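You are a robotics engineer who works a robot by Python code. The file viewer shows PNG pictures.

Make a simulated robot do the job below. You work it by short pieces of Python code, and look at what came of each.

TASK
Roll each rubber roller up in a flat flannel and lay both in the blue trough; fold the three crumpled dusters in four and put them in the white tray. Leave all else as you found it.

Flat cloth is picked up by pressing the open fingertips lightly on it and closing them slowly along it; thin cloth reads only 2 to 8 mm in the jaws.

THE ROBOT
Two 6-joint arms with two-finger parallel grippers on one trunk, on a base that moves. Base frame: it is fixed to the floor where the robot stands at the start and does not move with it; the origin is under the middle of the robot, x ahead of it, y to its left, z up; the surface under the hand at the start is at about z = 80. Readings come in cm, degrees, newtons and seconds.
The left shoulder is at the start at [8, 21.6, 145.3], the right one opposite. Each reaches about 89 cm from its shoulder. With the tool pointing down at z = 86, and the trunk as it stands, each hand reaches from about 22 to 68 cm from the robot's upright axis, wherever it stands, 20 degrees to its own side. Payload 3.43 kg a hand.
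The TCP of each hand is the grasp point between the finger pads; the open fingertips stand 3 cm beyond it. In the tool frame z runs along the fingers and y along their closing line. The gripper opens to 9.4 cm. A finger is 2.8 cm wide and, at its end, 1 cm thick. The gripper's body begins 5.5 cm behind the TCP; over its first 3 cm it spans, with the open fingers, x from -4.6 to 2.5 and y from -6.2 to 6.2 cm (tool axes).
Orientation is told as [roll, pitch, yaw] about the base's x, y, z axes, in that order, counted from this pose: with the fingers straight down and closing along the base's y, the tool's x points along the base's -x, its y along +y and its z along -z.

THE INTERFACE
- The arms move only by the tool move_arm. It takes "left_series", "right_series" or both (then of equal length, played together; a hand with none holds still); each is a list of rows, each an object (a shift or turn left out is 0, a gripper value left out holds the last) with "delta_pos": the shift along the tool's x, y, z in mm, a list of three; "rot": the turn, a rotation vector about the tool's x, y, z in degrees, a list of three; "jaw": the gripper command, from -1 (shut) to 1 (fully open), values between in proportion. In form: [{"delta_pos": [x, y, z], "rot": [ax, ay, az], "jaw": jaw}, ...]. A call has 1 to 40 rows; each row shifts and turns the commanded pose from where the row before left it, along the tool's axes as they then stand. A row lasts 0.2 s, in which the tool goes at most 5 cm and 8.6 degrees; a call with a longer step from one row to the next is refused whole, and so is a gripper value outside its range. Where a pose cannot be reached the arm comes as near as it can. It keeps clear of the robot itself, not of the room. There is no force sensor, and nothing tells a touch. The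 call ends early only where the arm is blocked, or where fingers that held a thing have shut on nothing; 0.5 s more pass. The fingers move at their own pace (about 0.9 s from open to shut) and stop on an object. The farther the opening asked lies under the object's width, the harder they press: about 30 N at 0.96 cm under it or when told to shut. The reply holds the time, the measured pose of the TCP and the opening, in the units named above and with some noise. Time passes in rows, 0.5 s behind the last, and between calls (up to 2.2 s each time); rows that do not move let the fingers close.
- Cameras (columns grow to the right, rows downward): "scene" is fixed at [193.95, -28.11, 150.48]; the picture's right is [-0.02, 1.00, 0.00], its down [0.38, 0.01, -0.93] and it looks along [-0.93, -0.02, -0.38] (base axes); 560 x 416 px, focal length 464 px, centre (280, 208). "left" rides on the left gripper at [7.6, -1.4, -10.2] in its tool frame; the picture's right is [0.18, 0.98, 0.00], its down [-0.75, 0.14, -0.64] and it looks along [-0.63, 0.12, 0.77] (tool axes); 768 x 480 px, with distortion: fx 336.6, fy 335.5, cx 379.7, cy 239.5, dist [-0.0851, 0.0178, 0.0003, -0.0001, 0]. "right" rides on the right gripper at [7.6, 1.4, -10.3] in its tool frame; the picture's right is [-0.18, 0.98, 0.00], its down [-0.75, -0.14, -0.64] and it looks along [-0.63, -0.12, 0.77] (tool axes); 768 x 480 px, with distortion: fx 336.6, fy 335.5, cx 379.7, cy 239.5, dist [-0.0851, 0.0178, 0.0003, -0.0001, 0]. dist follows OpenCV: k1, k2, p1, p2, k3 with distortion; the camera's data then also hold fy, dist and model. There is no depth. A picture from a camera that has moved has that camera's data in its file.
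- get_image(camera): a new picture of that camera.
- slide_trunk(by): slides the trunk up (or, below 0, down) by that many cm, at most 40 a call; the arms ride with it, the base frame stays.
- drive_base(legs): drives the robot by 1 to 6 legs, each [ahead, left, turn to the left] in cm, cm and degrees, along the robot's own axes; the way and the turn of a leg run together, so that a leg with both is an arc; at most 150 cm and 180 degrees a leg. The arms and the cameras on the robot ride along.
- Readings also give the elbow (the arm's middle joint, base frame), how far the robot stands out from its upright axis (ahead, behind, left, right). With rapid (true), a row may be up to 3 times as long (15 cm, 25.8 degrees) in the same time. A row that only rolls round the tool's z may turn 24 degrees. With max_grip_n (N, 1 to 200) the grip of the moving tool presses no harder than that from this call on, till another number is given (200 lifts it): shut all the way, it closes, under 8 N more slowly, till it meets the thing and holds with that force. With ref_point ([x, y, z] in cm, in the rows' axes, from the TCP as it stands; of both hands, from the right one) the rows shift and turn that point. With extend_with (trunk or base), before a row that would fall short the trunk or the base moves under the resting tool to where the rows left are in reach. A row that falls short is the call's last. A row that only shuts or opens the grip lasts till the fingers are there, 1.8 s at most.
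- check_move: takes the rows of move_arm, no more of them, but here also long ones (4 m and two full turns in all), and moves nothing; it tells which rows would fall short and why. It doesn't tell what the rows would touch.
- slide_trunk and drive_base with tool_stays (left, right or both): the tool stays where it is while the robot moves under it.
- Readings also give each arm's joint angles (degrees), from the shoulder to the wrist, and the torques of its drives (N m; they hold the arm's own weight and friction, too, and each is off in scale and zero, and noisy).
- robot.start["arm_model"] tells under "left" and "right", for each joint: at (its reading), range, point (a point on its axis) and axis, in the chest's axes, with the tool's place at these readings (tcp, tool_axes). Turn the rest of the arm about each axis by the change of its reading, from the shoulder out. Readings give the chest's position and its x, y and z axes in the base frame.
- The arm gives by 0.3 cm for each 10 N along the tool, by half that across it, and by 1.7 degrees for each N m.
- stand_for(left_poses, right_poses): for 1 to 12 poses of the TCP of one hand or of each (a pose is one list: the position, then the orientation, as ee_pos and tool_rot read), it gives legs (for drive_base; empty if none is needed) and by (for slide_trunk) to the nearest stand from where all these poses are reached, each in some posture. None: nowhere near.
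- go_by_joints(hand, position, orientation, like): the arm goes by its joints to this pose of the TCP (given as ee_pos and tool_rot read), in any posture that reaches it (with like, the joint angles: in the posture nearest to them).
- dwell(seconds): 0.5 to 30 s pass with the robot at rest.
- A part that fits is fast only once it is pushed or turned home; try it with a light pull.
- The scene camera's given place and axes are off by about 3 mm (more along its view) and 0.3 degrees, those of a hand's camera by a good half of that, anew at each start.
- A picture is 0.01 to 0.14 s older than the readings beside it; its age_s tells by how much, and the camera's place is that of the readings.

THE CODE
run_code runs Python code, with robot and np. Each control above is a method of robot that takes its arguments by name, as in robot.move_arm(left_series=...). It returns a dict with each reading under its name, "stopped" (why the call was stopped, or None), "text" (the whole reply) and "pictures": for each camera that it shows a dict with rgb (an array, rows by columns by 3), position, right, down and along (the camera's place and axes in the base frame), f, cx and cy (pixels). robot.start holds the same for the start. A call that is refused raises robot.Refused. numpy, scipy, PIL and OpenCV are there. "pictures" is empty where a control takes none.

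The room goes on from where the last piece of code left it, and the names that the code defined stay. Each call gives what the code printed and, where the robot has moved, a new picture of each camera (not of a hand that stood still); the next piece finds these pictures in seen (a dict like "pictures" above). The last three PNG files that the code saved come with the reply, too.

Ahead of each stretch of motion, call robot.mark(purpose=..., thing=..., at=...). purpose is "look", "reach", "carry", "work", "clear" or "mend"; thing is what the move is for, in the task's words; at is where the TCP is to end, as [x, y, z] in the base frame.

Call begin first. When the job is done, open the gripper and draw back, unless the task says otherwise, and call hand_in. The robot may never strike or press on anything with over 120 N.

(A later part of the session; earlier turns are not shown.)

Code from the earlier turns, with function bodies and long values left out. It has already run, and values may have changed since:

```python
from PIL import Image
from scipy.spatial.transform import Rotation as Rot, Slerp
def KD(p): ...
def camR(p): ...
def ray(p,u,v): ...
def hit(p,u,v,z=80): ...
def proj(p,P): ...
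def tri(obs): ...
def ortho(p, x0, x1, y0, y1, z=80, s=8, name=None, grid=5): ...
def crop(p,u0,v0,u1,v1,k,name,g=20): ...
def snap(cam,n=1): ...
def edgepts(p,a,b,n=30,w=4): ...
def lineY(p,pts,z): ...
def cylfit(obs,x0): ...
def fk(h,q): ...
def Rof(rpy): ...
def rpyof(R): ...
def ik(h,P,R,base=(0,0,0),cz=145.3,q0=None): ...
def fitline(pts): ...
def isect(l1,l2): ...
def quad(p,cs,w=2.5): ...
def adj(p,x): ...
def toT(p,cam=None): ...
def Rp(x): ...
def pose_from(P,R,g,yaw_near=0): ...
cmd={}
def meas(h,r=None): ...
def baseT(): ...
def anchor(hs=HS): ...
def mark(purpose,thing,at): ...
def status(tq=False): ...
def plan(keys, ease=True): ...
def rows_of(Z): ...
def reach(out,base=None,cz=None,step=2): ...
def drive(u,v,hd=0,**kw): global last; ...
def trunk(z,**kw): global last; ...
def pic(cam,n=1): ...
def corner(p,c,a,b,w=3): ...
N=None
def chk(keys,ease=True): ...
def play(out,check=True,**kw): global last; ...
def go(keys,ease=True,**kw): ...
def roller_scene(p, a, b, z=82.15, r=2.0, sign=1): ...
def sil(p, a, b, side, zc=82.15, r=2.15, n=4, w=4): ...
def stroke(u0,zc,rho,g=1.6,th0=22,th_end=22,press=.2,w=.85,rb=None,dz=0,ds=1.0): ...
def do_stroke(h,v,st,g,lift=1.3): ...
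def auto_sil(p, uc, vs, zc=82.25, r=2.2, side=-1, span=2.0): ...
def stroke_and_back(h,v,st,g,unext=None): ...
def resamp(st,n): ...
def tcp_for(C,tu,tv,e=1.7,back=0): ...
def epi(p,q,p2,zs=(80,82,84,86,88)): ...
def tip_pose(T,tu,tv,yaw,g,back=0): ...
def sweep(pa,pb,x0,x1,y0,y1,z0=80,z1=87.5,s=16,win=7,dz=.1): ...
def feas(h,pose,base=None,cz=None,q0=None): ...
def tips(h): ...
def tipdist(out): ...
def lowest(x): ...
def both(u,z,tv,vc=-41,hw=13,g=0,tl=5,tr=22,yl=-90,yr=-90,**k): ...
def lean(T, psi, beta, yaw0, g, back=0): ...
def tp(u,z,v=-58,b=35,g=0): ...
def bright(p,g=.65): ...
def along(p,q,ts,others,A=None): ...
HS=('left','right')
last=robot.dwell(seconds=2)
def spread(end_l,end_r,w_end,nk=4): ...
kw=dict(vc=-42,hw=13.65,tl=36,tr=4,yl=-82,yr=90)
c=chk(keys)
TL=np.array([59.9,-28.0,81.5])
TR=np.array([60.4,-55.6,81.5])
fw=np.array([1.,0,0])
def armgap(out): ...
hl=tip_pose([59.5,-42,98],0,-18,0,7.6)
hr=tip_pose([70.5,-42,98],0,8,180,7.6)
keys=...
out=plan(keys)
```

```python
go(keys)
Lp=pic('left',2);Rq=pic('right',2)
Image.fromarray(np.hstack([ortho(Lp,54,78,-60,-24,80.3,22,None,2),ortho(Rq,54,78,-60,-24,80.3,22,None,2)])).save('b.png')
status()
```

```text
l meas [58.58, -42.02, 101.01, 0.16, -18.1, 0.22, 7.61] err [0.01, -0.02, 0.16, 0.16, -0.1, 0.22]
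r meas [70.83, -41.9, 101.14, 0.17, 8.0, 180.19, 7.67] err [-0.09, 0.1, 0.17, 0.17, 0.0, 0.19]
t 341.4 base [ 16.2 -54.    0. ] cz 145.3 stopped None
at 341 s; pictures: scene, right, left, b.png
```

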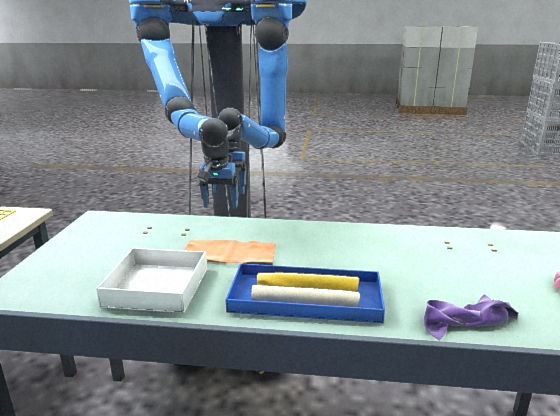

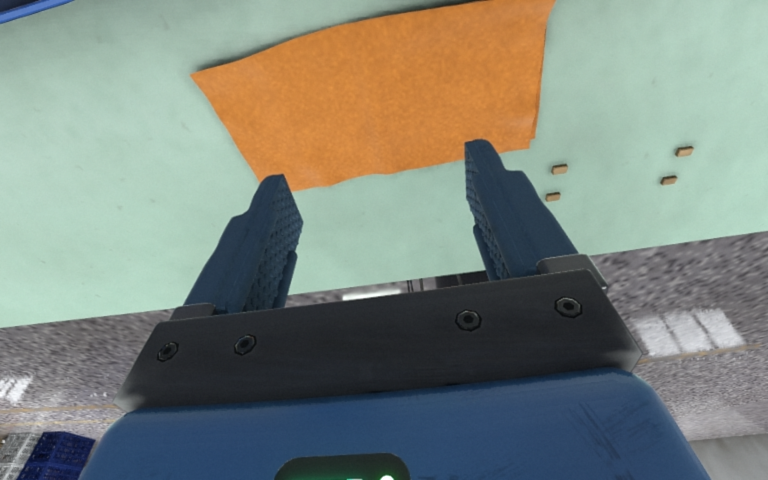

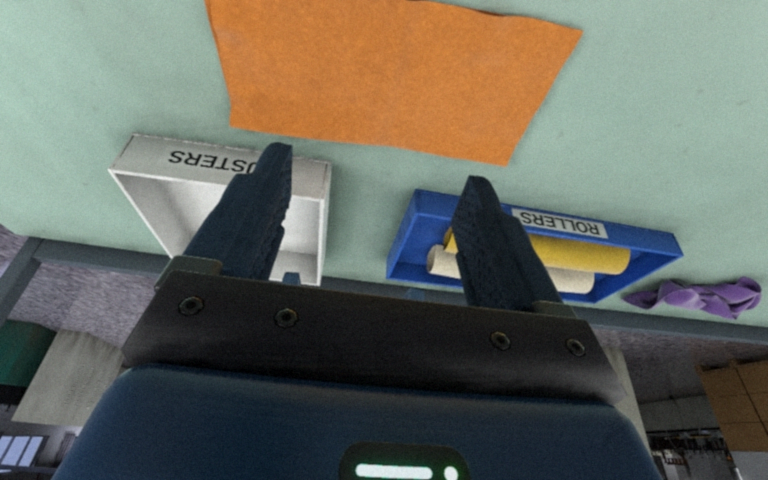

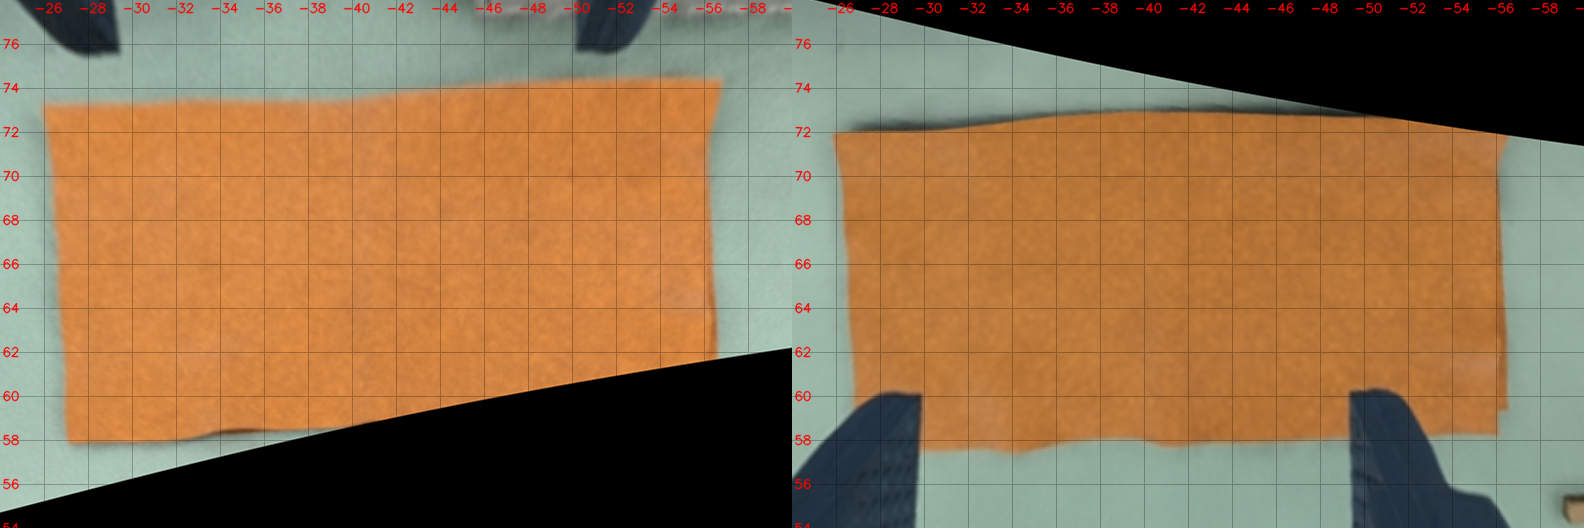

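```python
mark('reach','orange duster, middle of the strip',[62,-41.5,83])
trunk(132.3)
vc=-41.55
def pinch2(ul,ur,vl,vr,g=7.6,yw=0):
    L=lambda z,g,du=0:tip_pose([ul+du,vl,z],0,-16,yw,g);R_=lambda z,g,du=0:tip_pose([ur+du,vr,z],0,10,180+yw,g)
    keys=[dict(l=L(81.6,g),r=R_(81.6,g),v=2),dict(l=L(80.17,g),r=R_(80.03,g),n=3)]
    print(armgap(plan(keys)));go(keys);status(True)
    return L,R_
L,R_=pinch2(62.5,69.9,vc-.1,vc+.1,yw=1.5)
```

```text
[3.8, 2.5, 2.1, 2.2]
l meas [61.66, -41.73, 83.49, 0.14, -16.3, 1.17, 7.61] err [-0.01, -0.08, 0.44, 0.14, -0.3, -0.33] tq [-1.92, 1.48, 0.54, 6.85, 0.37, -0.33, 0.2]
r meas [70.38, -41.44, 83.36, -0.34, 9.69, 181.41, 7.59] err [-0.04, 0.01, 0.38, -0.34, -0.31, -0.09] tq [-0.42, 16.99, 0.32, 5.82, 0.0, 0.23, -0.15]
t 345.3 base [ 16.1 -54.    0. ] cz 132.4 stopped None
at 345 s; pictures: scene, right, left
```

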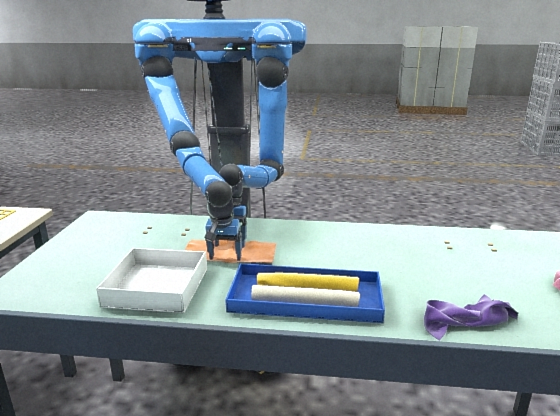

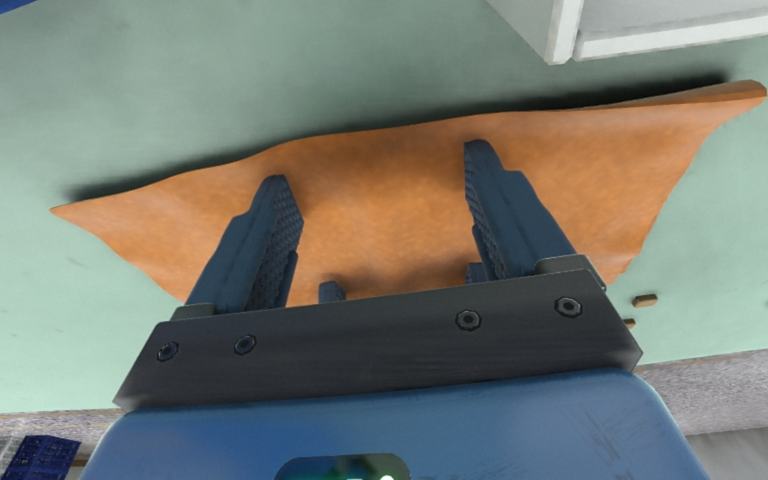

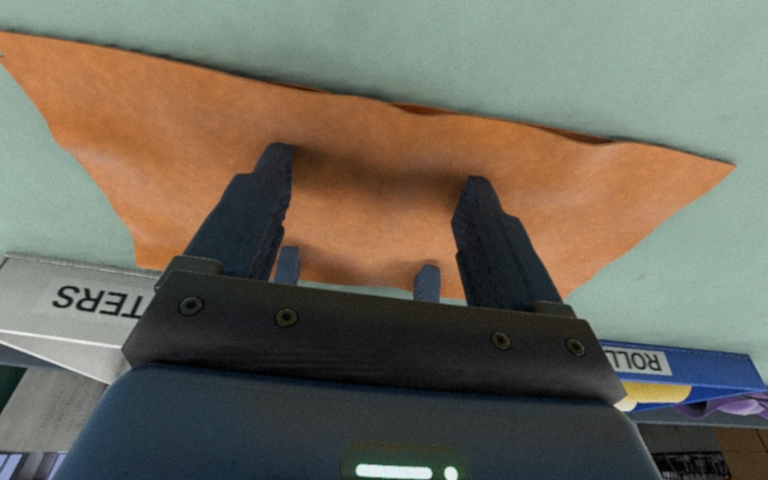

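```python
mark('work','fold the orange duster in four',[61.2,-41.5,83])
go([dict(l=L(80.25,0,-.8),r=R_(80.1,0,-.8),n=13),dict(l=L(80.35,0,-.9),r=R_(80.2,0,-.9),n=2)],ease=False);status(True)
crop(pic('scene',3),150,190,330,290,5,'a.png')
```

```text
l meas [60.87, -41.79, 83.5, -0.31, -16.51, 1.3, 1.0] err [0.1, -0.14, 0.27, -0.31, -0.51, -0.2] tq [-1.91, 1.3, 0.57, 6.84, 0.33, -0.61, 0.09]
r meas [69.63, -41.41, 83.35, 0.06, 10.0, 181.37, 0.57] err [0.11, 0.04, 0.2, 0.06, 0.0, -0.13] tq [-0.73, 16.82, 0.36, 5.61, -0.03, -0.28, -0.11]
t 375.4 base [ 16.2 -54.    0. ] cz 132.3 stopped None
at 376 s; pictures: scene, right, left, a.png
```

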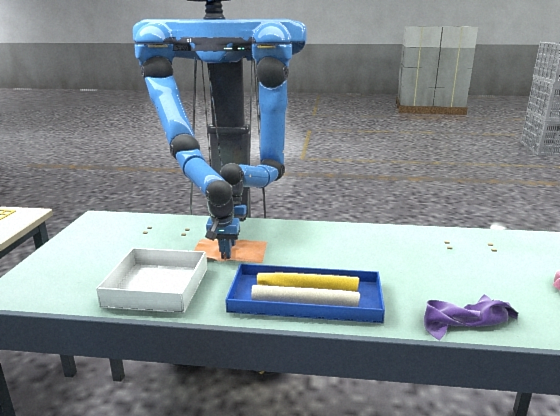

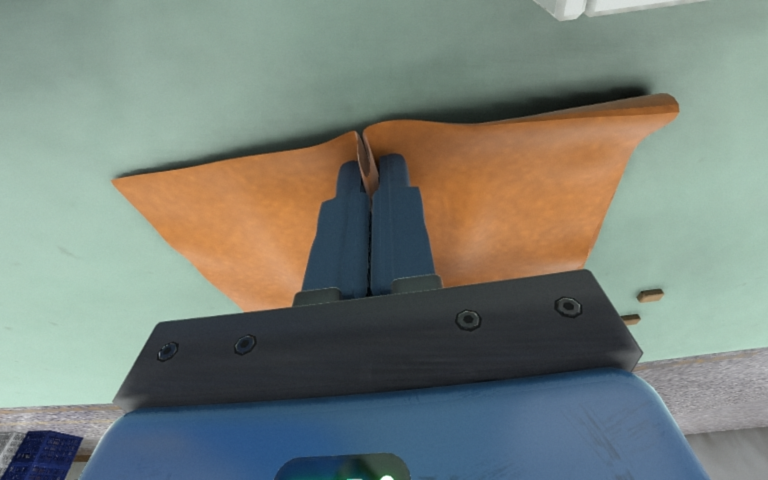

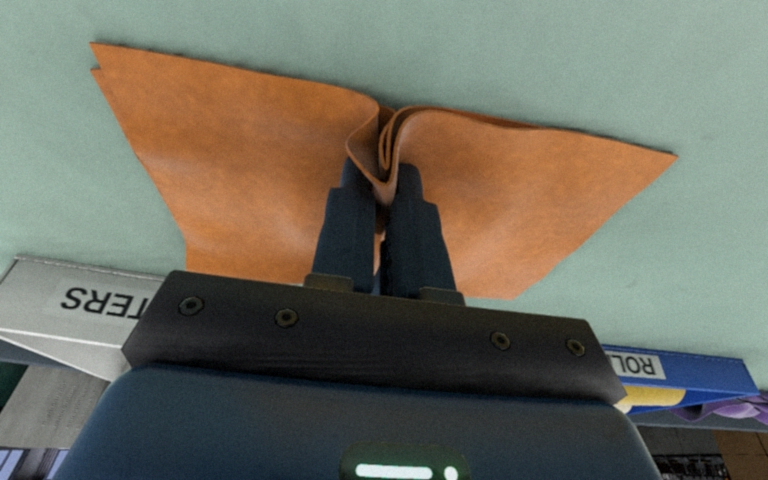

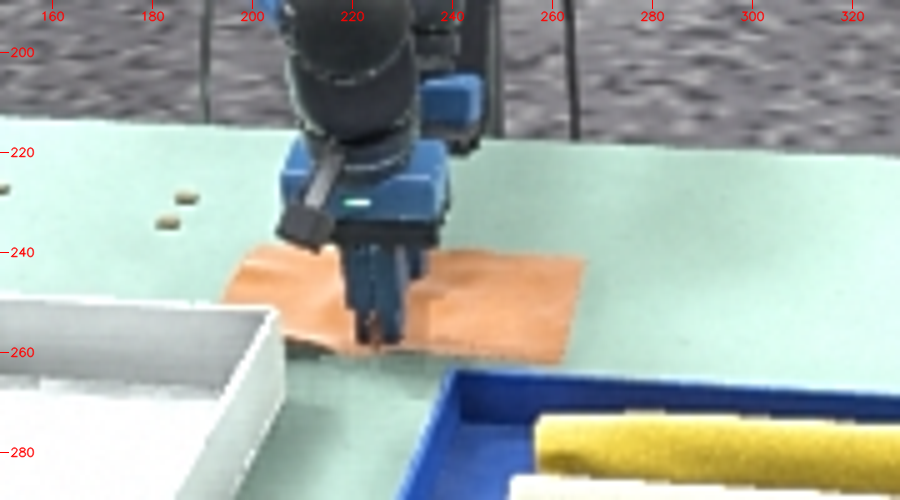

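```python
def grab_frame():
    c=(tips('left')+tips('right'))/2
    return {h:(cmd[h][:3]-c,Rp(cmd[h]),cmd[h][5]) for h in HS},c
def pair(G,c,yaw,pitch,g=0,**k):
    # turn by yaw about the vertical, then lean forward by pitch (fingers away from the robot)
    M=Rot.from_euler('y',-pitch,degrees=True).as_matrix()@Rot.from_euler('z',yaw,degrees=True).as_matrix();d=dict(k)
    for h in HS:
        p,R,y0=G[h];d[h[0]]=list(pose_from(np.array(c)+M@p,M@R,g,y0+yaw))
    return d
G,c0=grab_frame();print(c0)
Y=-91.5
lift=[pair(G,c0+[0,0,1.2],0,0,n=2),pair(G,c0+[.5,0,6],0,3,v=1.8),pair(G,c0+[1.5,-.5,12],-6,12,v=2),pair(G,[72,-47,97],-45,30,v=3),pair(G,[82,-56,98.5],Y,42,v=3)]
out=plan(lift);print(chk(lift)['text'][:600],armgap(out),tipdist(out).round(1))
for k in[pair(G,[103.3,-57,96],Y,50),pair(G,[102.3,-57,91],Y,50),pair(G,[85.6,-57,82.6],Y,36)]:
    print([feas(h,k[h[0]])[0] for h in HS],[lowest(np.array(k[x])) for x in 'lr'])
```

```text
[ 65.3   -41.55   80.275]
every row is in reach [2.2, 2.1, 2.0, 1.9, 2.2, 2.1, 2.5, 2.7, 2.6, 2.3, 2.4, 2.8] [7.4 7.4 7.4 7.4 7.4 7.4 7.4 7.4 7.4 7.4 7.4 7.3 7.2 7.2 7.3 7.4 7.4 7.3
 7.2 7.2 7.2 7.3 7.4]
[True, True] [(95.04, 96.18), (95.03, 96.26)]
[True, True] [(90.04, 91.18), (90.03, 91.26)]
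[True, True] [(81.76, 85.14), (81.75, 85.27)]
at 376 s; pictures: scene
```

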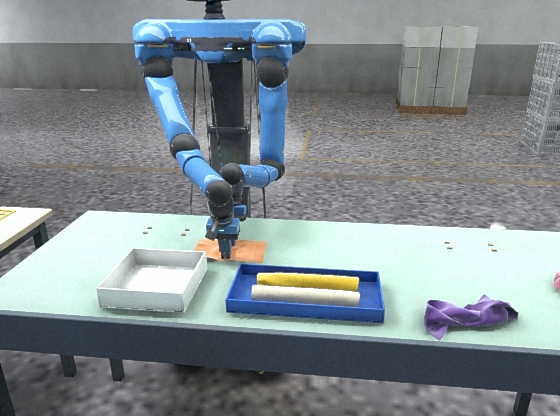

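```python
mark('carry','folded orange duster to the white tray',[84,-53,85])
go(lift);status()
crop(pic('scene',1),80,180,260,310,6,'a.png')
```

```text
l meas [79.96, -51.62, 100.69, -17.64, -40.38, -96.06, 0.65] err [-0.07, -0.15, -0.02, -0.18, 0.03, 0.11]
r meas [80.01, -60.25, 100.59, 10.47, -41.89, 93.62, 0.38] err [-0.06, -0.03, -0.04, -0.49, -0.08, -0.23]
t 380.6 base [ 16.3 -54.    0. ] cz 132.3 stopped None
at 381 s; pictures: scene, right, left, a.png
```

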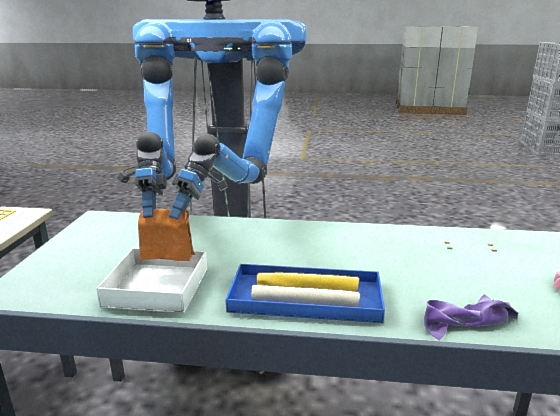

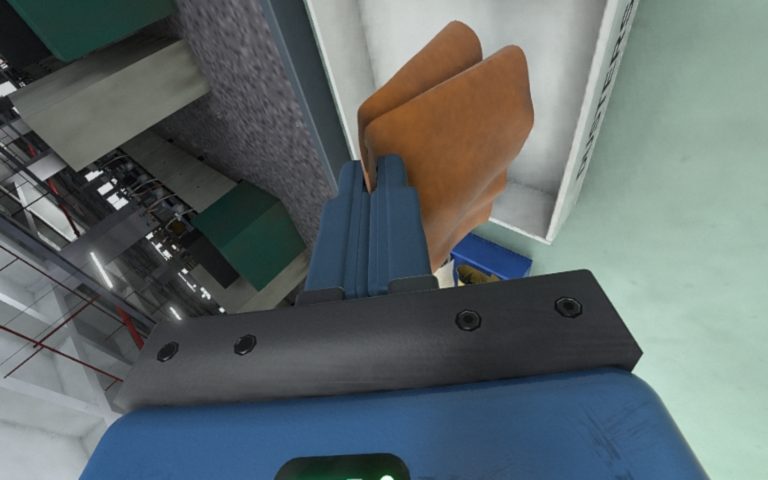

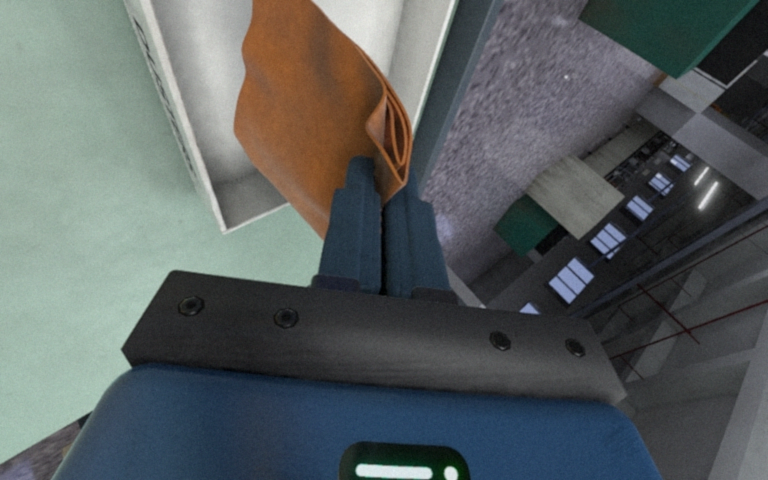

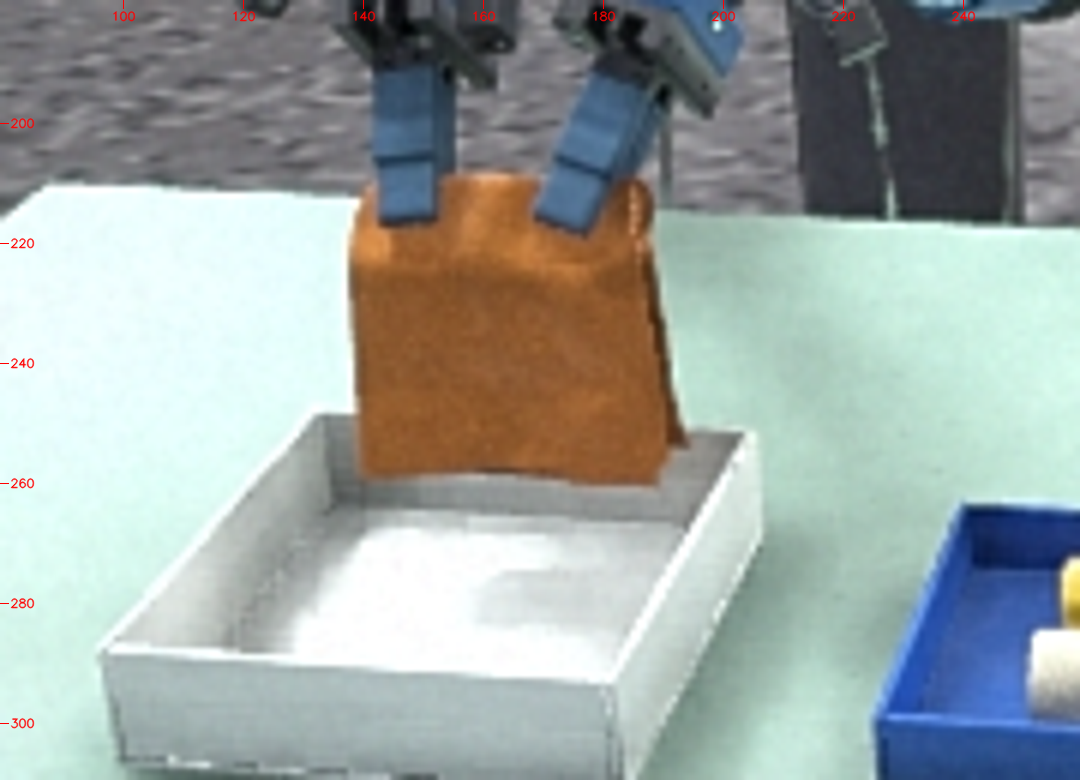

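```python
print(status())
print(cmd, Y)
ps=pic('scene'); 
from PIL import Image
Image.fromarray(ps['rgb']).resize((1120,832),Image.LANCZOS).save('s.png')
```

```text
l meas [79.96, -51.62, 100.69, -17.64, -40.38, -96.06, 0.65] err [-0.07, -0.15, -0.02, -0.18, 0.03, 0.11]
r meas [80.01, -60.25, 100.59, 10.47, -41.89, 93.62, 0.38] err [-0.06, -0.03, -0.04, -0.49, -0.08, -0.23]
t 380.6 base [ 16.3 -54.    0. ] cz 132.3 stopped None
None
{'left': array([ 80.03396054, -51.4720215 , 100.71120817, -17.45406119,
       -40.4039826 , -96.1652618 ,   0.        ]), 'right': array([ 80.06546764, -60.22211582, 100.63278542,  10.95538307,
       -41.80123927,  93.84903252,   0.        ])} -91.5
at 382 s; pictures: s.png
```

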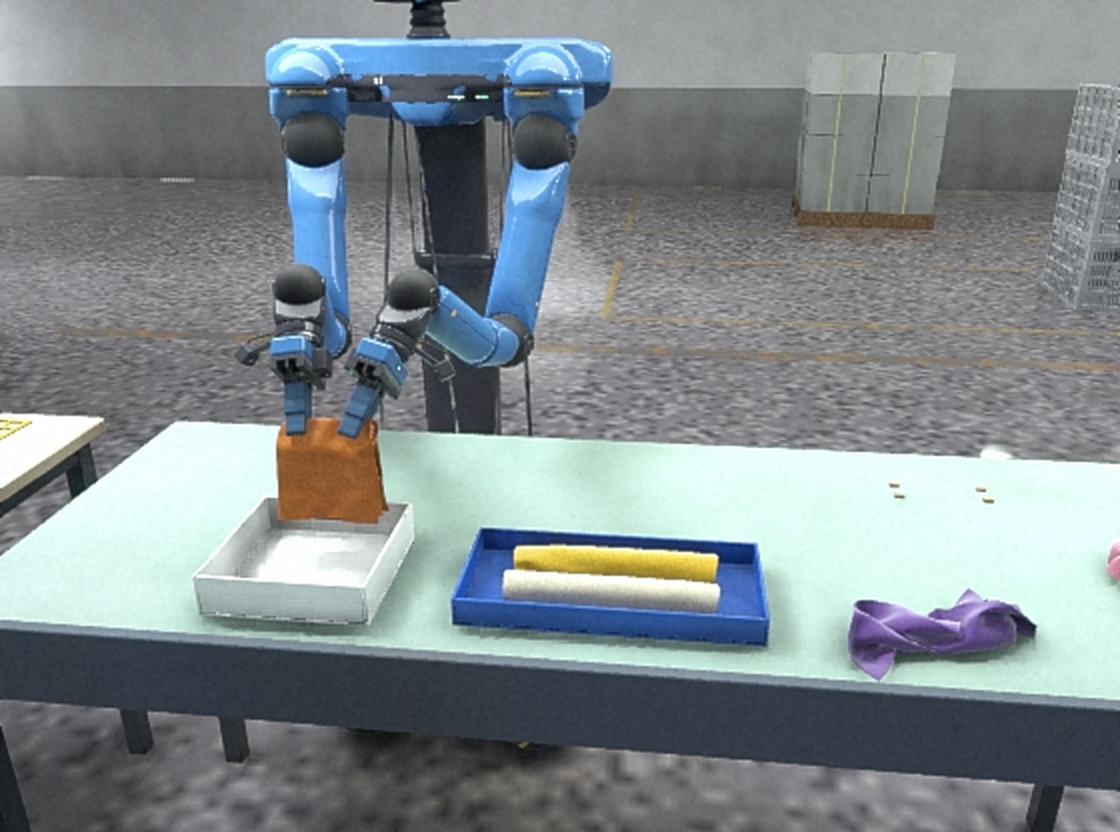

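```python
V=-57.2
keys=[pair(G,[95,V+.2,99],Y,45,v=3),pair(G,[103.3,V,96.5],Y,50,v=2.5),pair(G,[102.3,V,91],Y,50,v=1.8),pair(G,[97.5,V,88.8],Y,45,v=1.6),pair(G,[93.5,V,84.8],Y,40,v=1.5),pair(G,[90.5,V,83],Y,36,v=1.2)]
for k in keys: print(np.round(k['l'],1),np.round(k['r'],1),lowest(np.array(k['l'])),lowest(np.array(k['r'])))
mark('carry','folded orange duster',[88,V,85])
go(keys);status(True)
ps=pic('scene');pl=pic('left');pr=pic('right')
crop(ps,80,210,240,330,6,'s.png')
Image.fromarray(pl['rgb']).save('l.png');Image.fromarray(pr['rgb']).save('r.png')
```

```text
[ 92.9 -52.5 101.1 -17.7 -43.3 -96.7   0. ] [ 93.  -61.2 101.   11.1 -44.8  94.2   0. ] (98.08, 100.03) (98.07, 100.13)
[101.  -52.7  98.4 -18.1 -48.1 -97.5   0. ] [101.1 -61.4  98.3  11.4 -49.7  94.7   0. ] (95.54, 96.68) (95.53, 96.76)
[100.  -52.7  92.9 -18.1 -48.1 -97.5   0. ] [100.1 -61.4  92.8  11.4 -49.7  94.7   0. ] (90.04, 91.18) (90.03, 91.26)
[ 95.4 -52.7  90.9 -17.7 -43.3 -96.7   0. ] [ 95.5 -61.4  90.8  11.1 -44.8  94.2   0. ] (87.88, 89.83) (87.87, 89.93)
[ 91.6 -52.7  87.1 -17.3 -38.5 -95.8   0. ] [ 91.6 -61.4  87.   10.9 -39.8  93.6   0. ] (83.92, 86.67) (83.91, 86.79)
[ 88.8 -52.7  85.4 -17.  -34.6 -95.2   0. ] [ 88.8 -61.4  85.3  10.7 -35.9  93.3   0. ] (82.16, 85.54) (82.15, 85.67)
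l meas [88.69, -52.88, 85.37, -17.38, -34.53, -95.44, 0.65] err [-0.09, -0.21, -0.03, -0.33, 0.06, -0.22] tq [-0.86, 12.35, 1.01, 10.21, 0.15, 1.11, 0.05]
r meas [88.76, -61.61, 85.27, 10.23, -35.86, 93.15, 0.38] err [-0.04, -0.19, -0.05, -0.46, 0.02, -0.11] tq [-0.6, 19.03, 0.32, 8.06, -0.03, 0.76, -0.09]
t 387.0 base [ 16.3 -54.    0. ] cz 132.3 stopped None
at 387 s; pictures: scene, right, left, s.png, l.png, r.png
```

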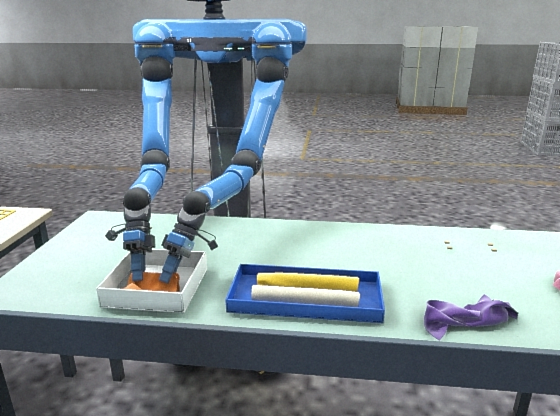

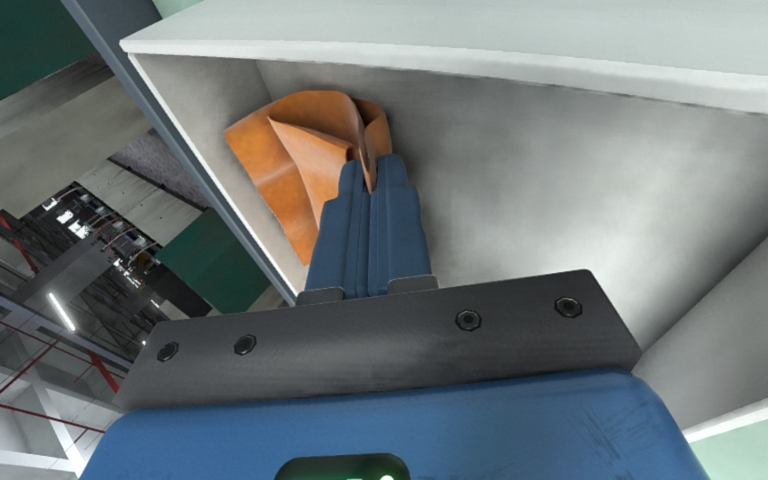

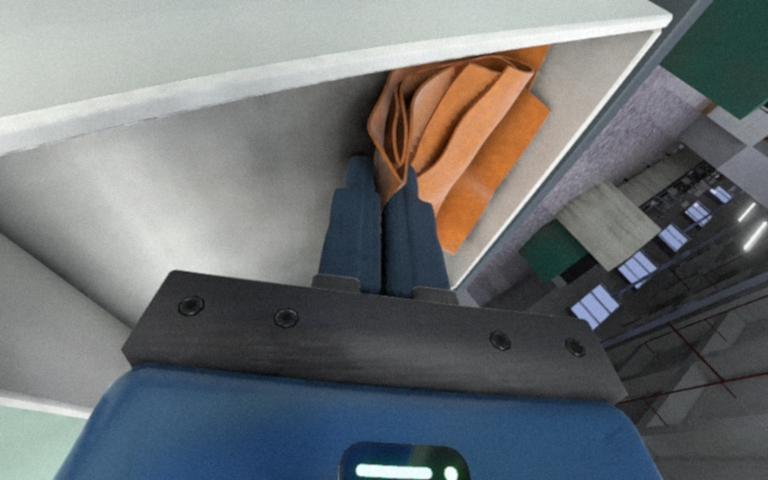

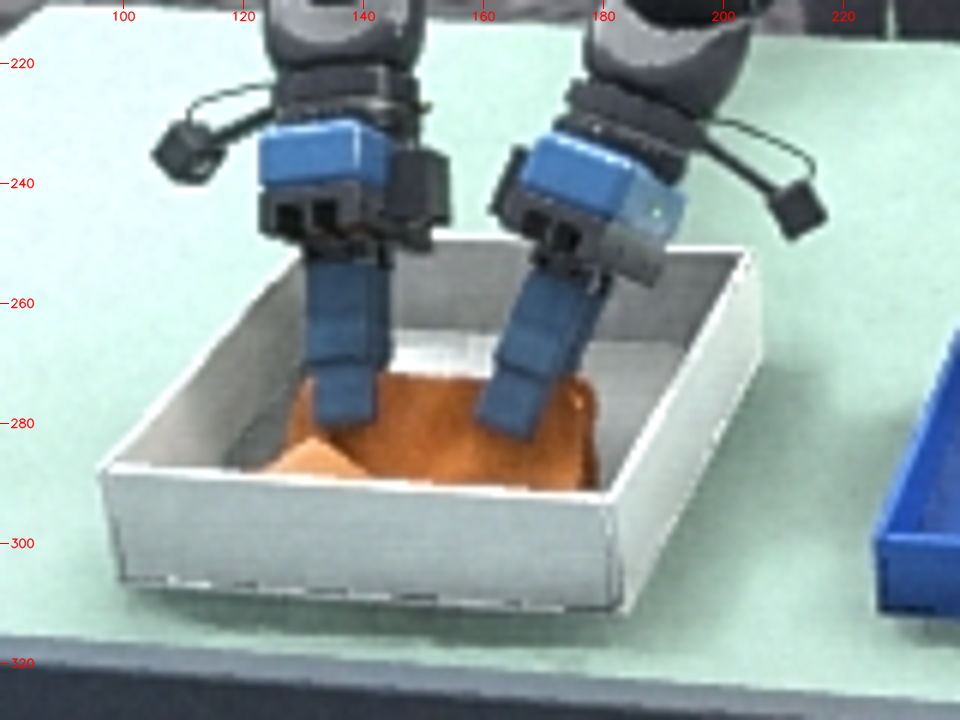

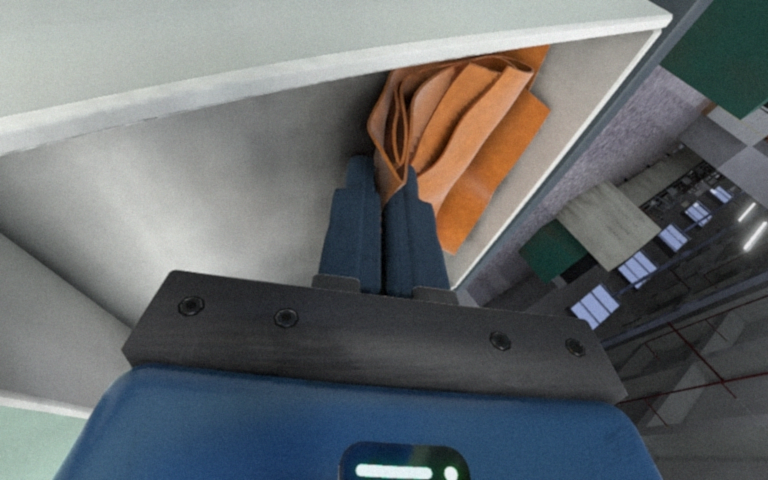

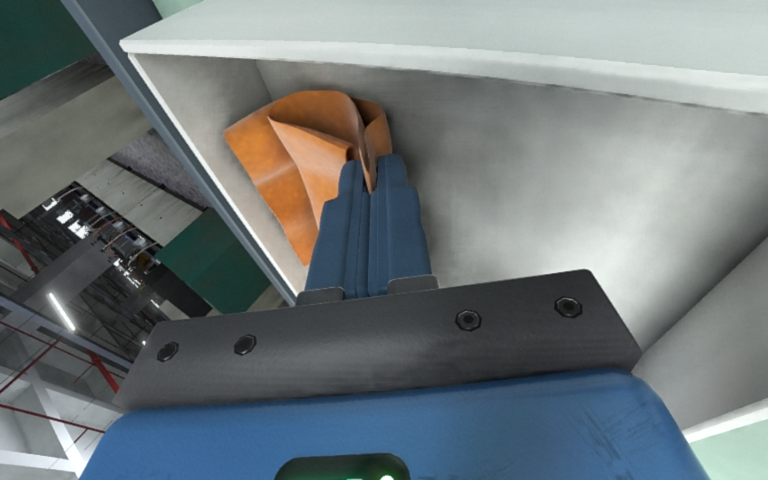

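```python
crop(pl,200,60,440,290,4,'l.png');crop(pr,340,30,580,270,4,'r.png')
```

```text
at 387 s; pictures: l.png, r.png
```

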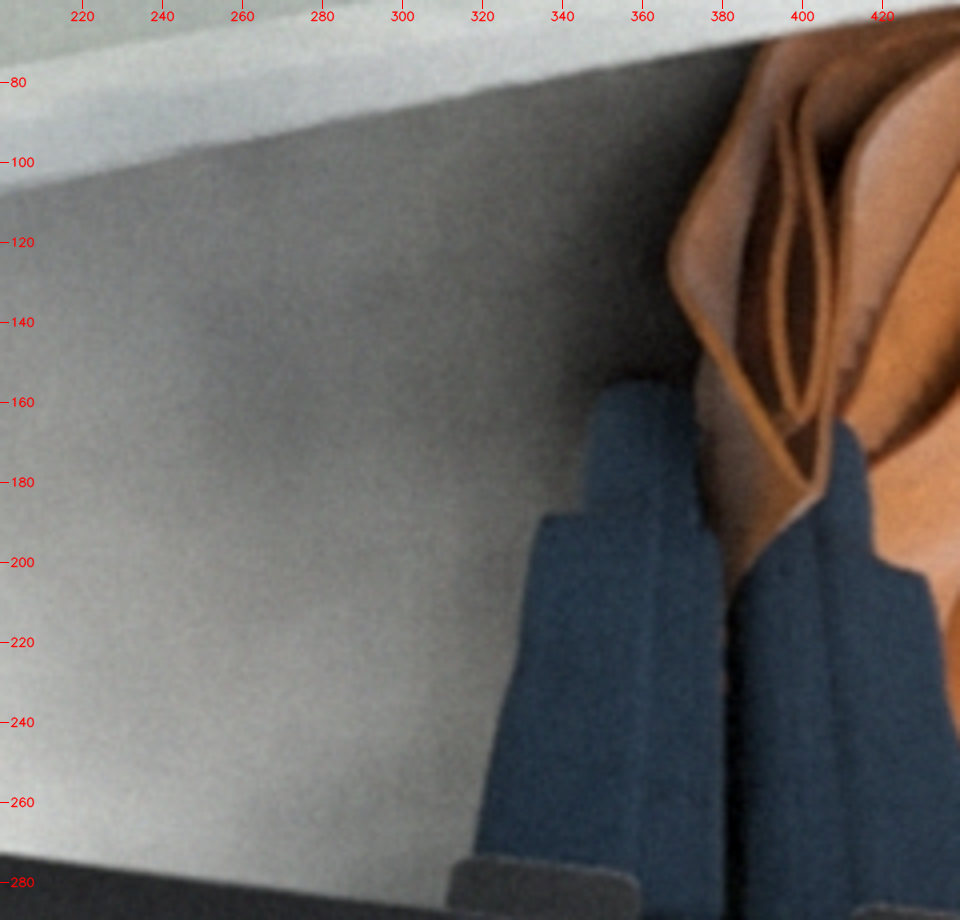

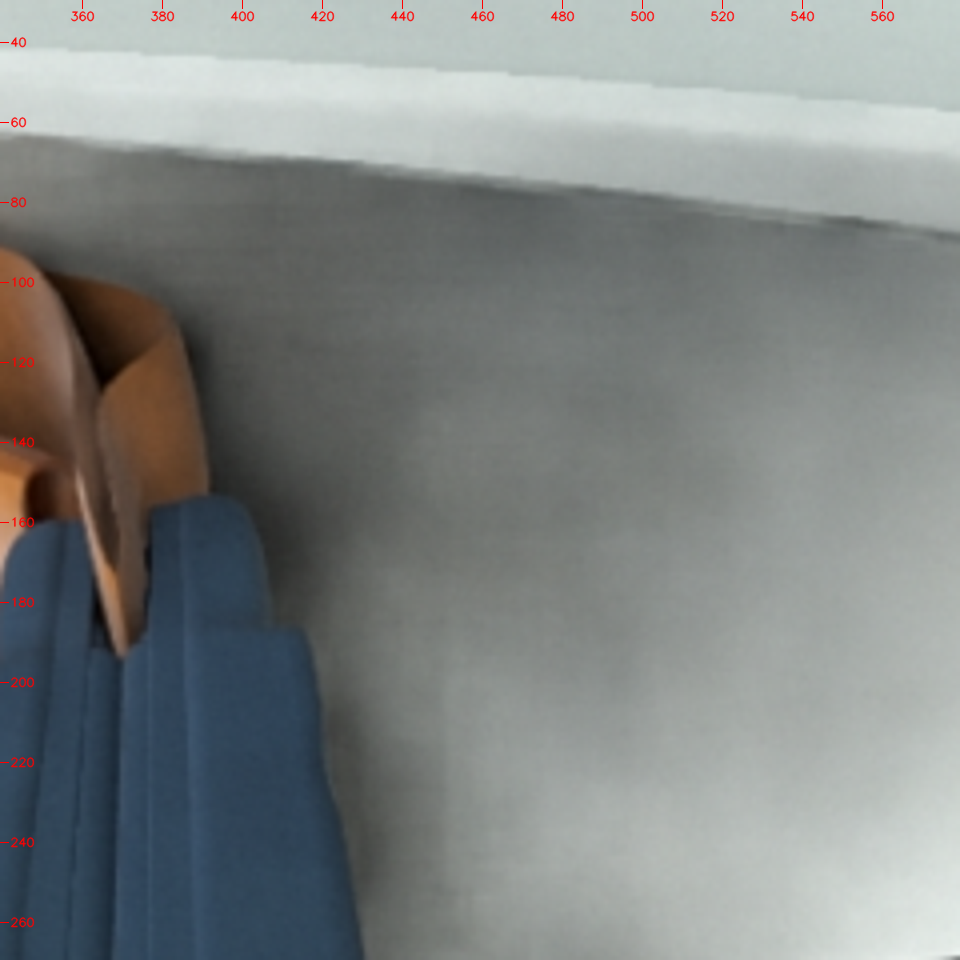

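```python
crop(pr,200,60,440,290,4,'r.png');crop(pl,340,30,580,270,4,'l.png')
```

```text
at 387 s; pictures: r.png, l.png
```

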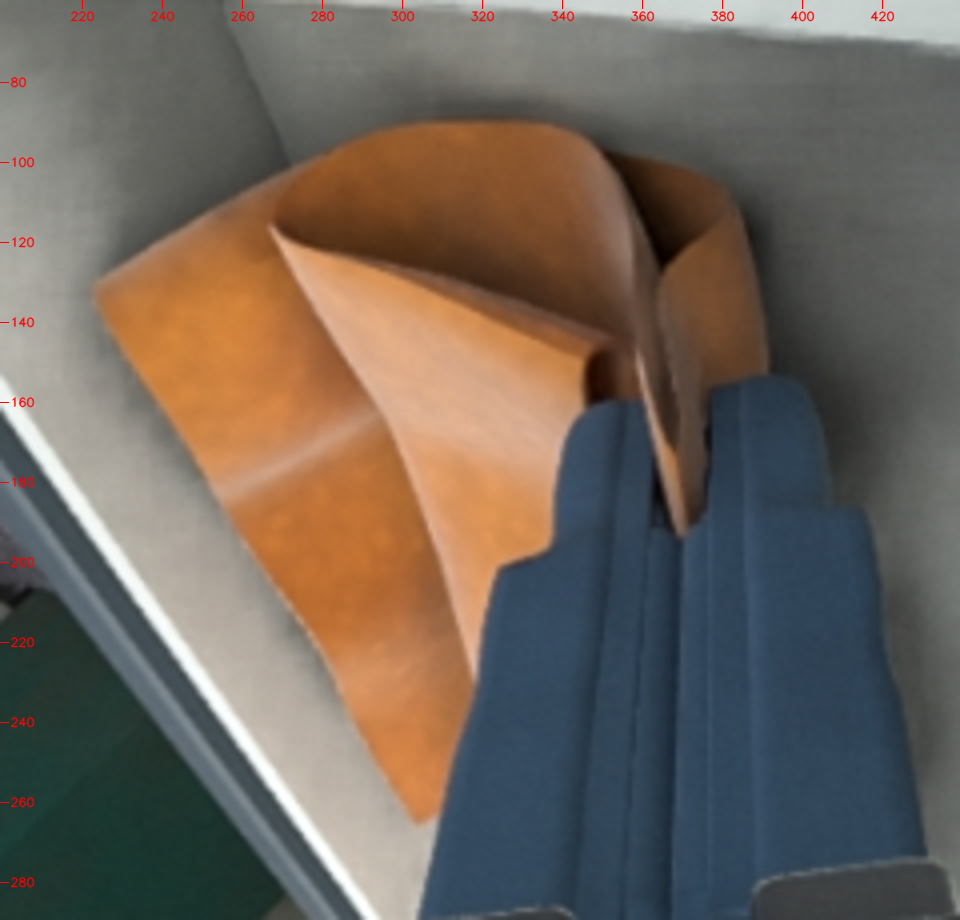

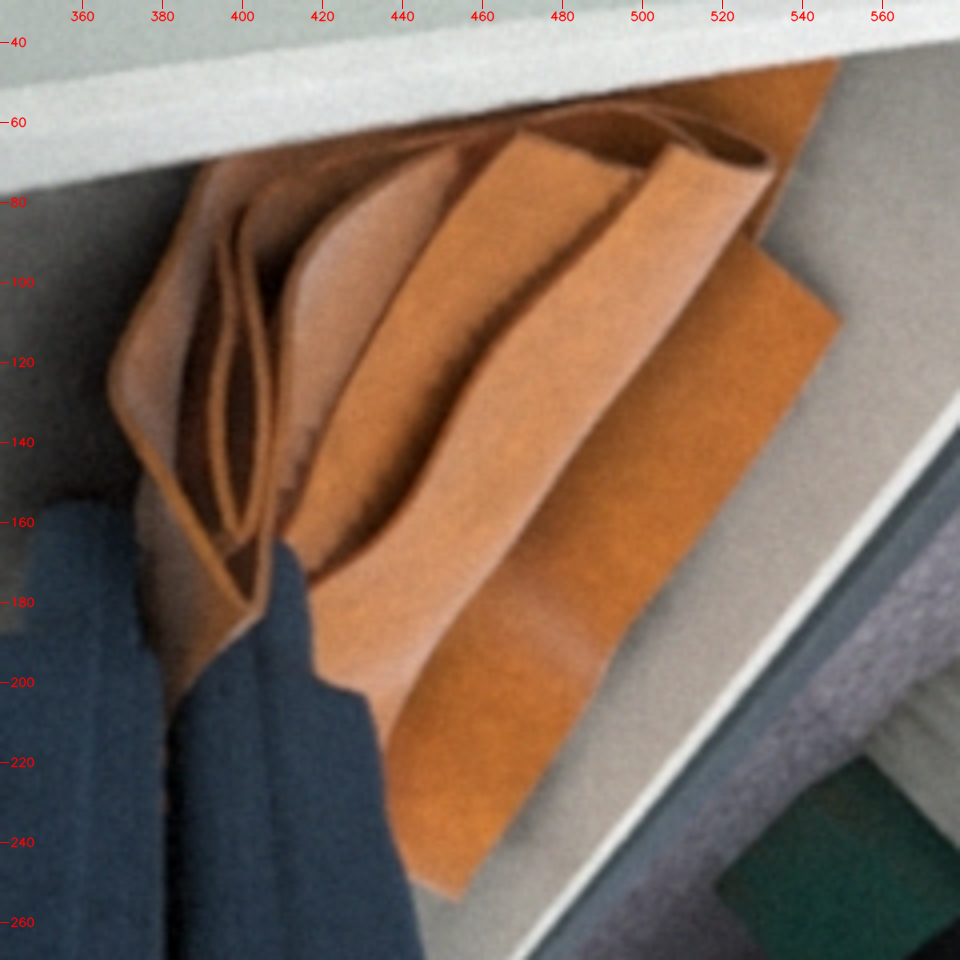

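```python
keys=[pair(G,[91,V,86.5],Y,38,v=1.8),pair(G,[93.8,V,91],Y,40,v=1.8)]
mark('mend','folded orange duster',[92,V,93])
go(keys);status()
ps=pic('scene');pl=pic('left');pr=pic('right')
crop(ps,80,210,240,330,6,'s.png')
crop(pr,200,0,500,260,3,'r.png');crop(pl,280,0,580,260,3,'l.png')
```

```text
l meas [91.9, -52.87, 93.24, -17.67, -38.38, -95.95, 0.65] err [-0.02, -0.2, -0.04, -0.36, 0.09, -0.1]
r meas [91.98, -61.64, 93.15, 10.76, -39.45, 93.61, 0.38] err [0.04, -0.22, -0.05, -0.1, 0.38, -0.04]
t 388.5 base [ 16.3 -54.    0. ] cz 132.3 stopped None
at 389 s; pictures: scene, right, left, s.png, r.png, l.png
```

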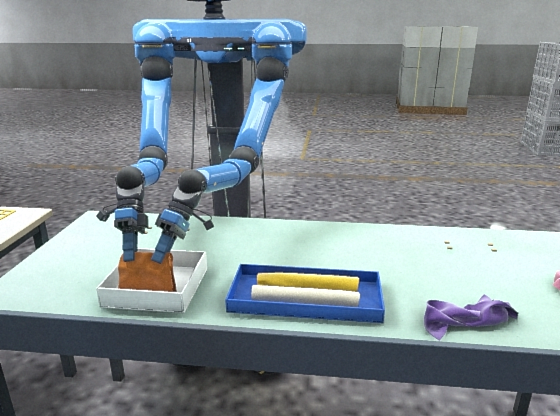

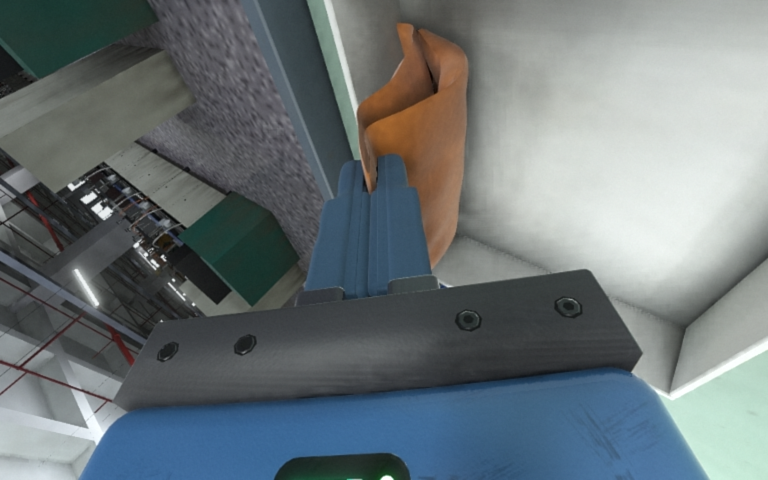

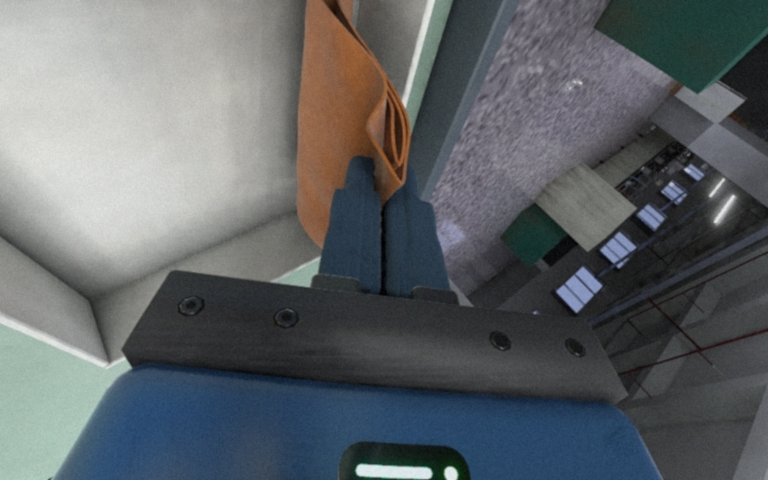

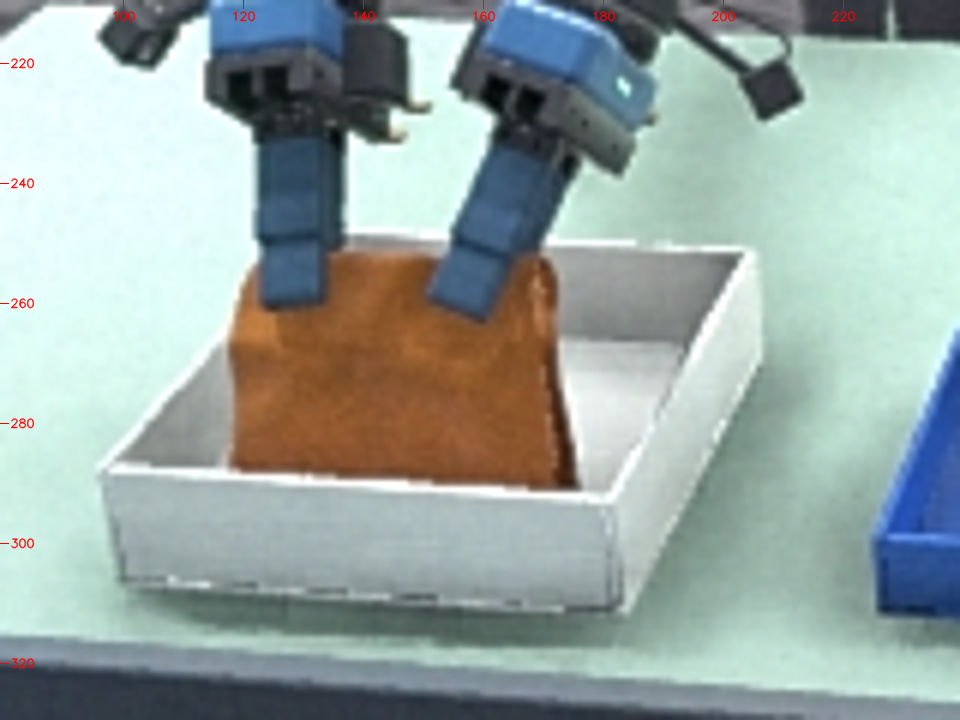

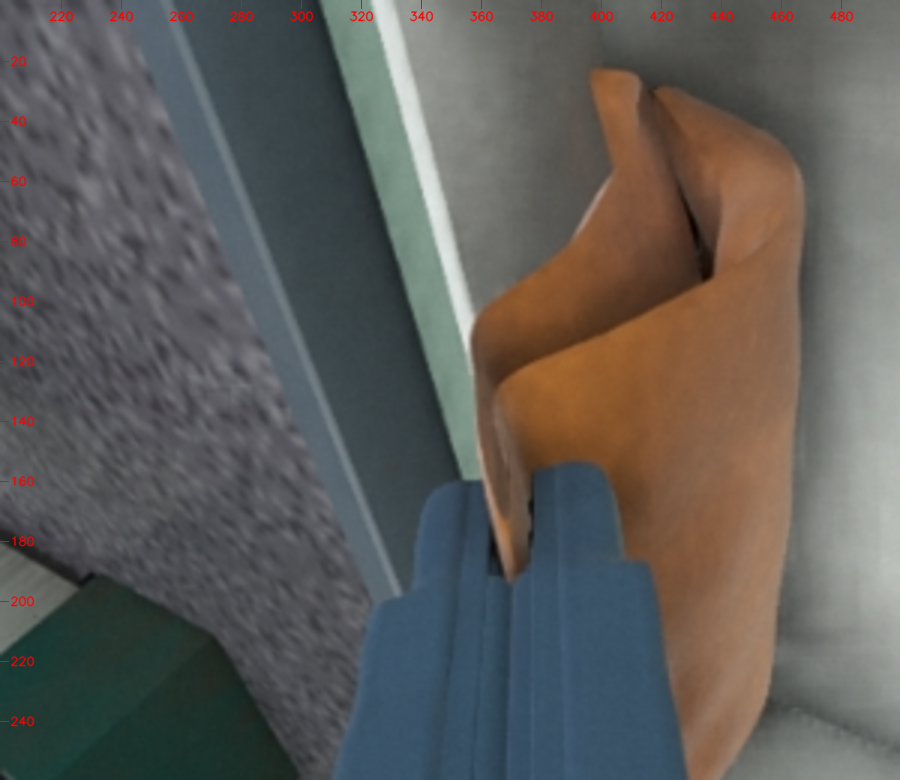

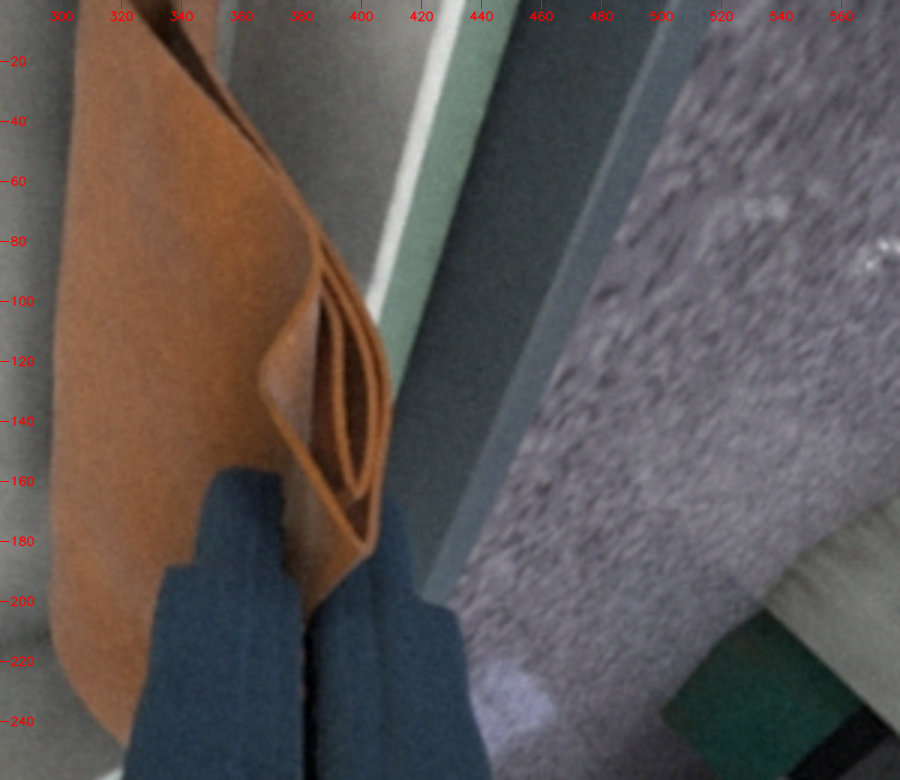

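```python
keys=[pair(G,[90.3,V,87.8],Y,38,v=1.6),pair(G,[87.3,V,84.4],Y,36,v=1.4),pair(G,[85.6,V,82.7],Y,36,v=1.0)]
mark('carry','folded orange duster',[84,V,85])
go(keys);status(True)
ps=pic('scene');pl=pic('left');pr=pic('right')
crop(ps,80,210,240,330,6,'s.png')
crop(pr,200,40,500,300,3,'r.png');crop(pl,280,20,580,280,3,'l.png')
```

```text
l meas [83.78, -52.86, 85.11, -17.42, -34.47, -95.18, 0.65] err [-0.09, -0.19, 0.01, -0.37, 0.12, 0.04] tq [-1.11, 10.1, 0.44, 9.87, 0.17, 0.85, 0.06]
r meas [83.88, -61.57, 84.96, 10.32, -35.95, 93.11, 0.38] err [-0.02, -0.15, -0.06, -0.37, -0.08, -0.15] tq [-0.24, 16.25, 0.34, 8.15, 0.03, 0.74, -0.15]
t 391.3 base [ 16.3 -54.    0. ] cz 132.4 stopped None
at 391 s; pictures: scene, right, left, s.png, r.png, l.png
```

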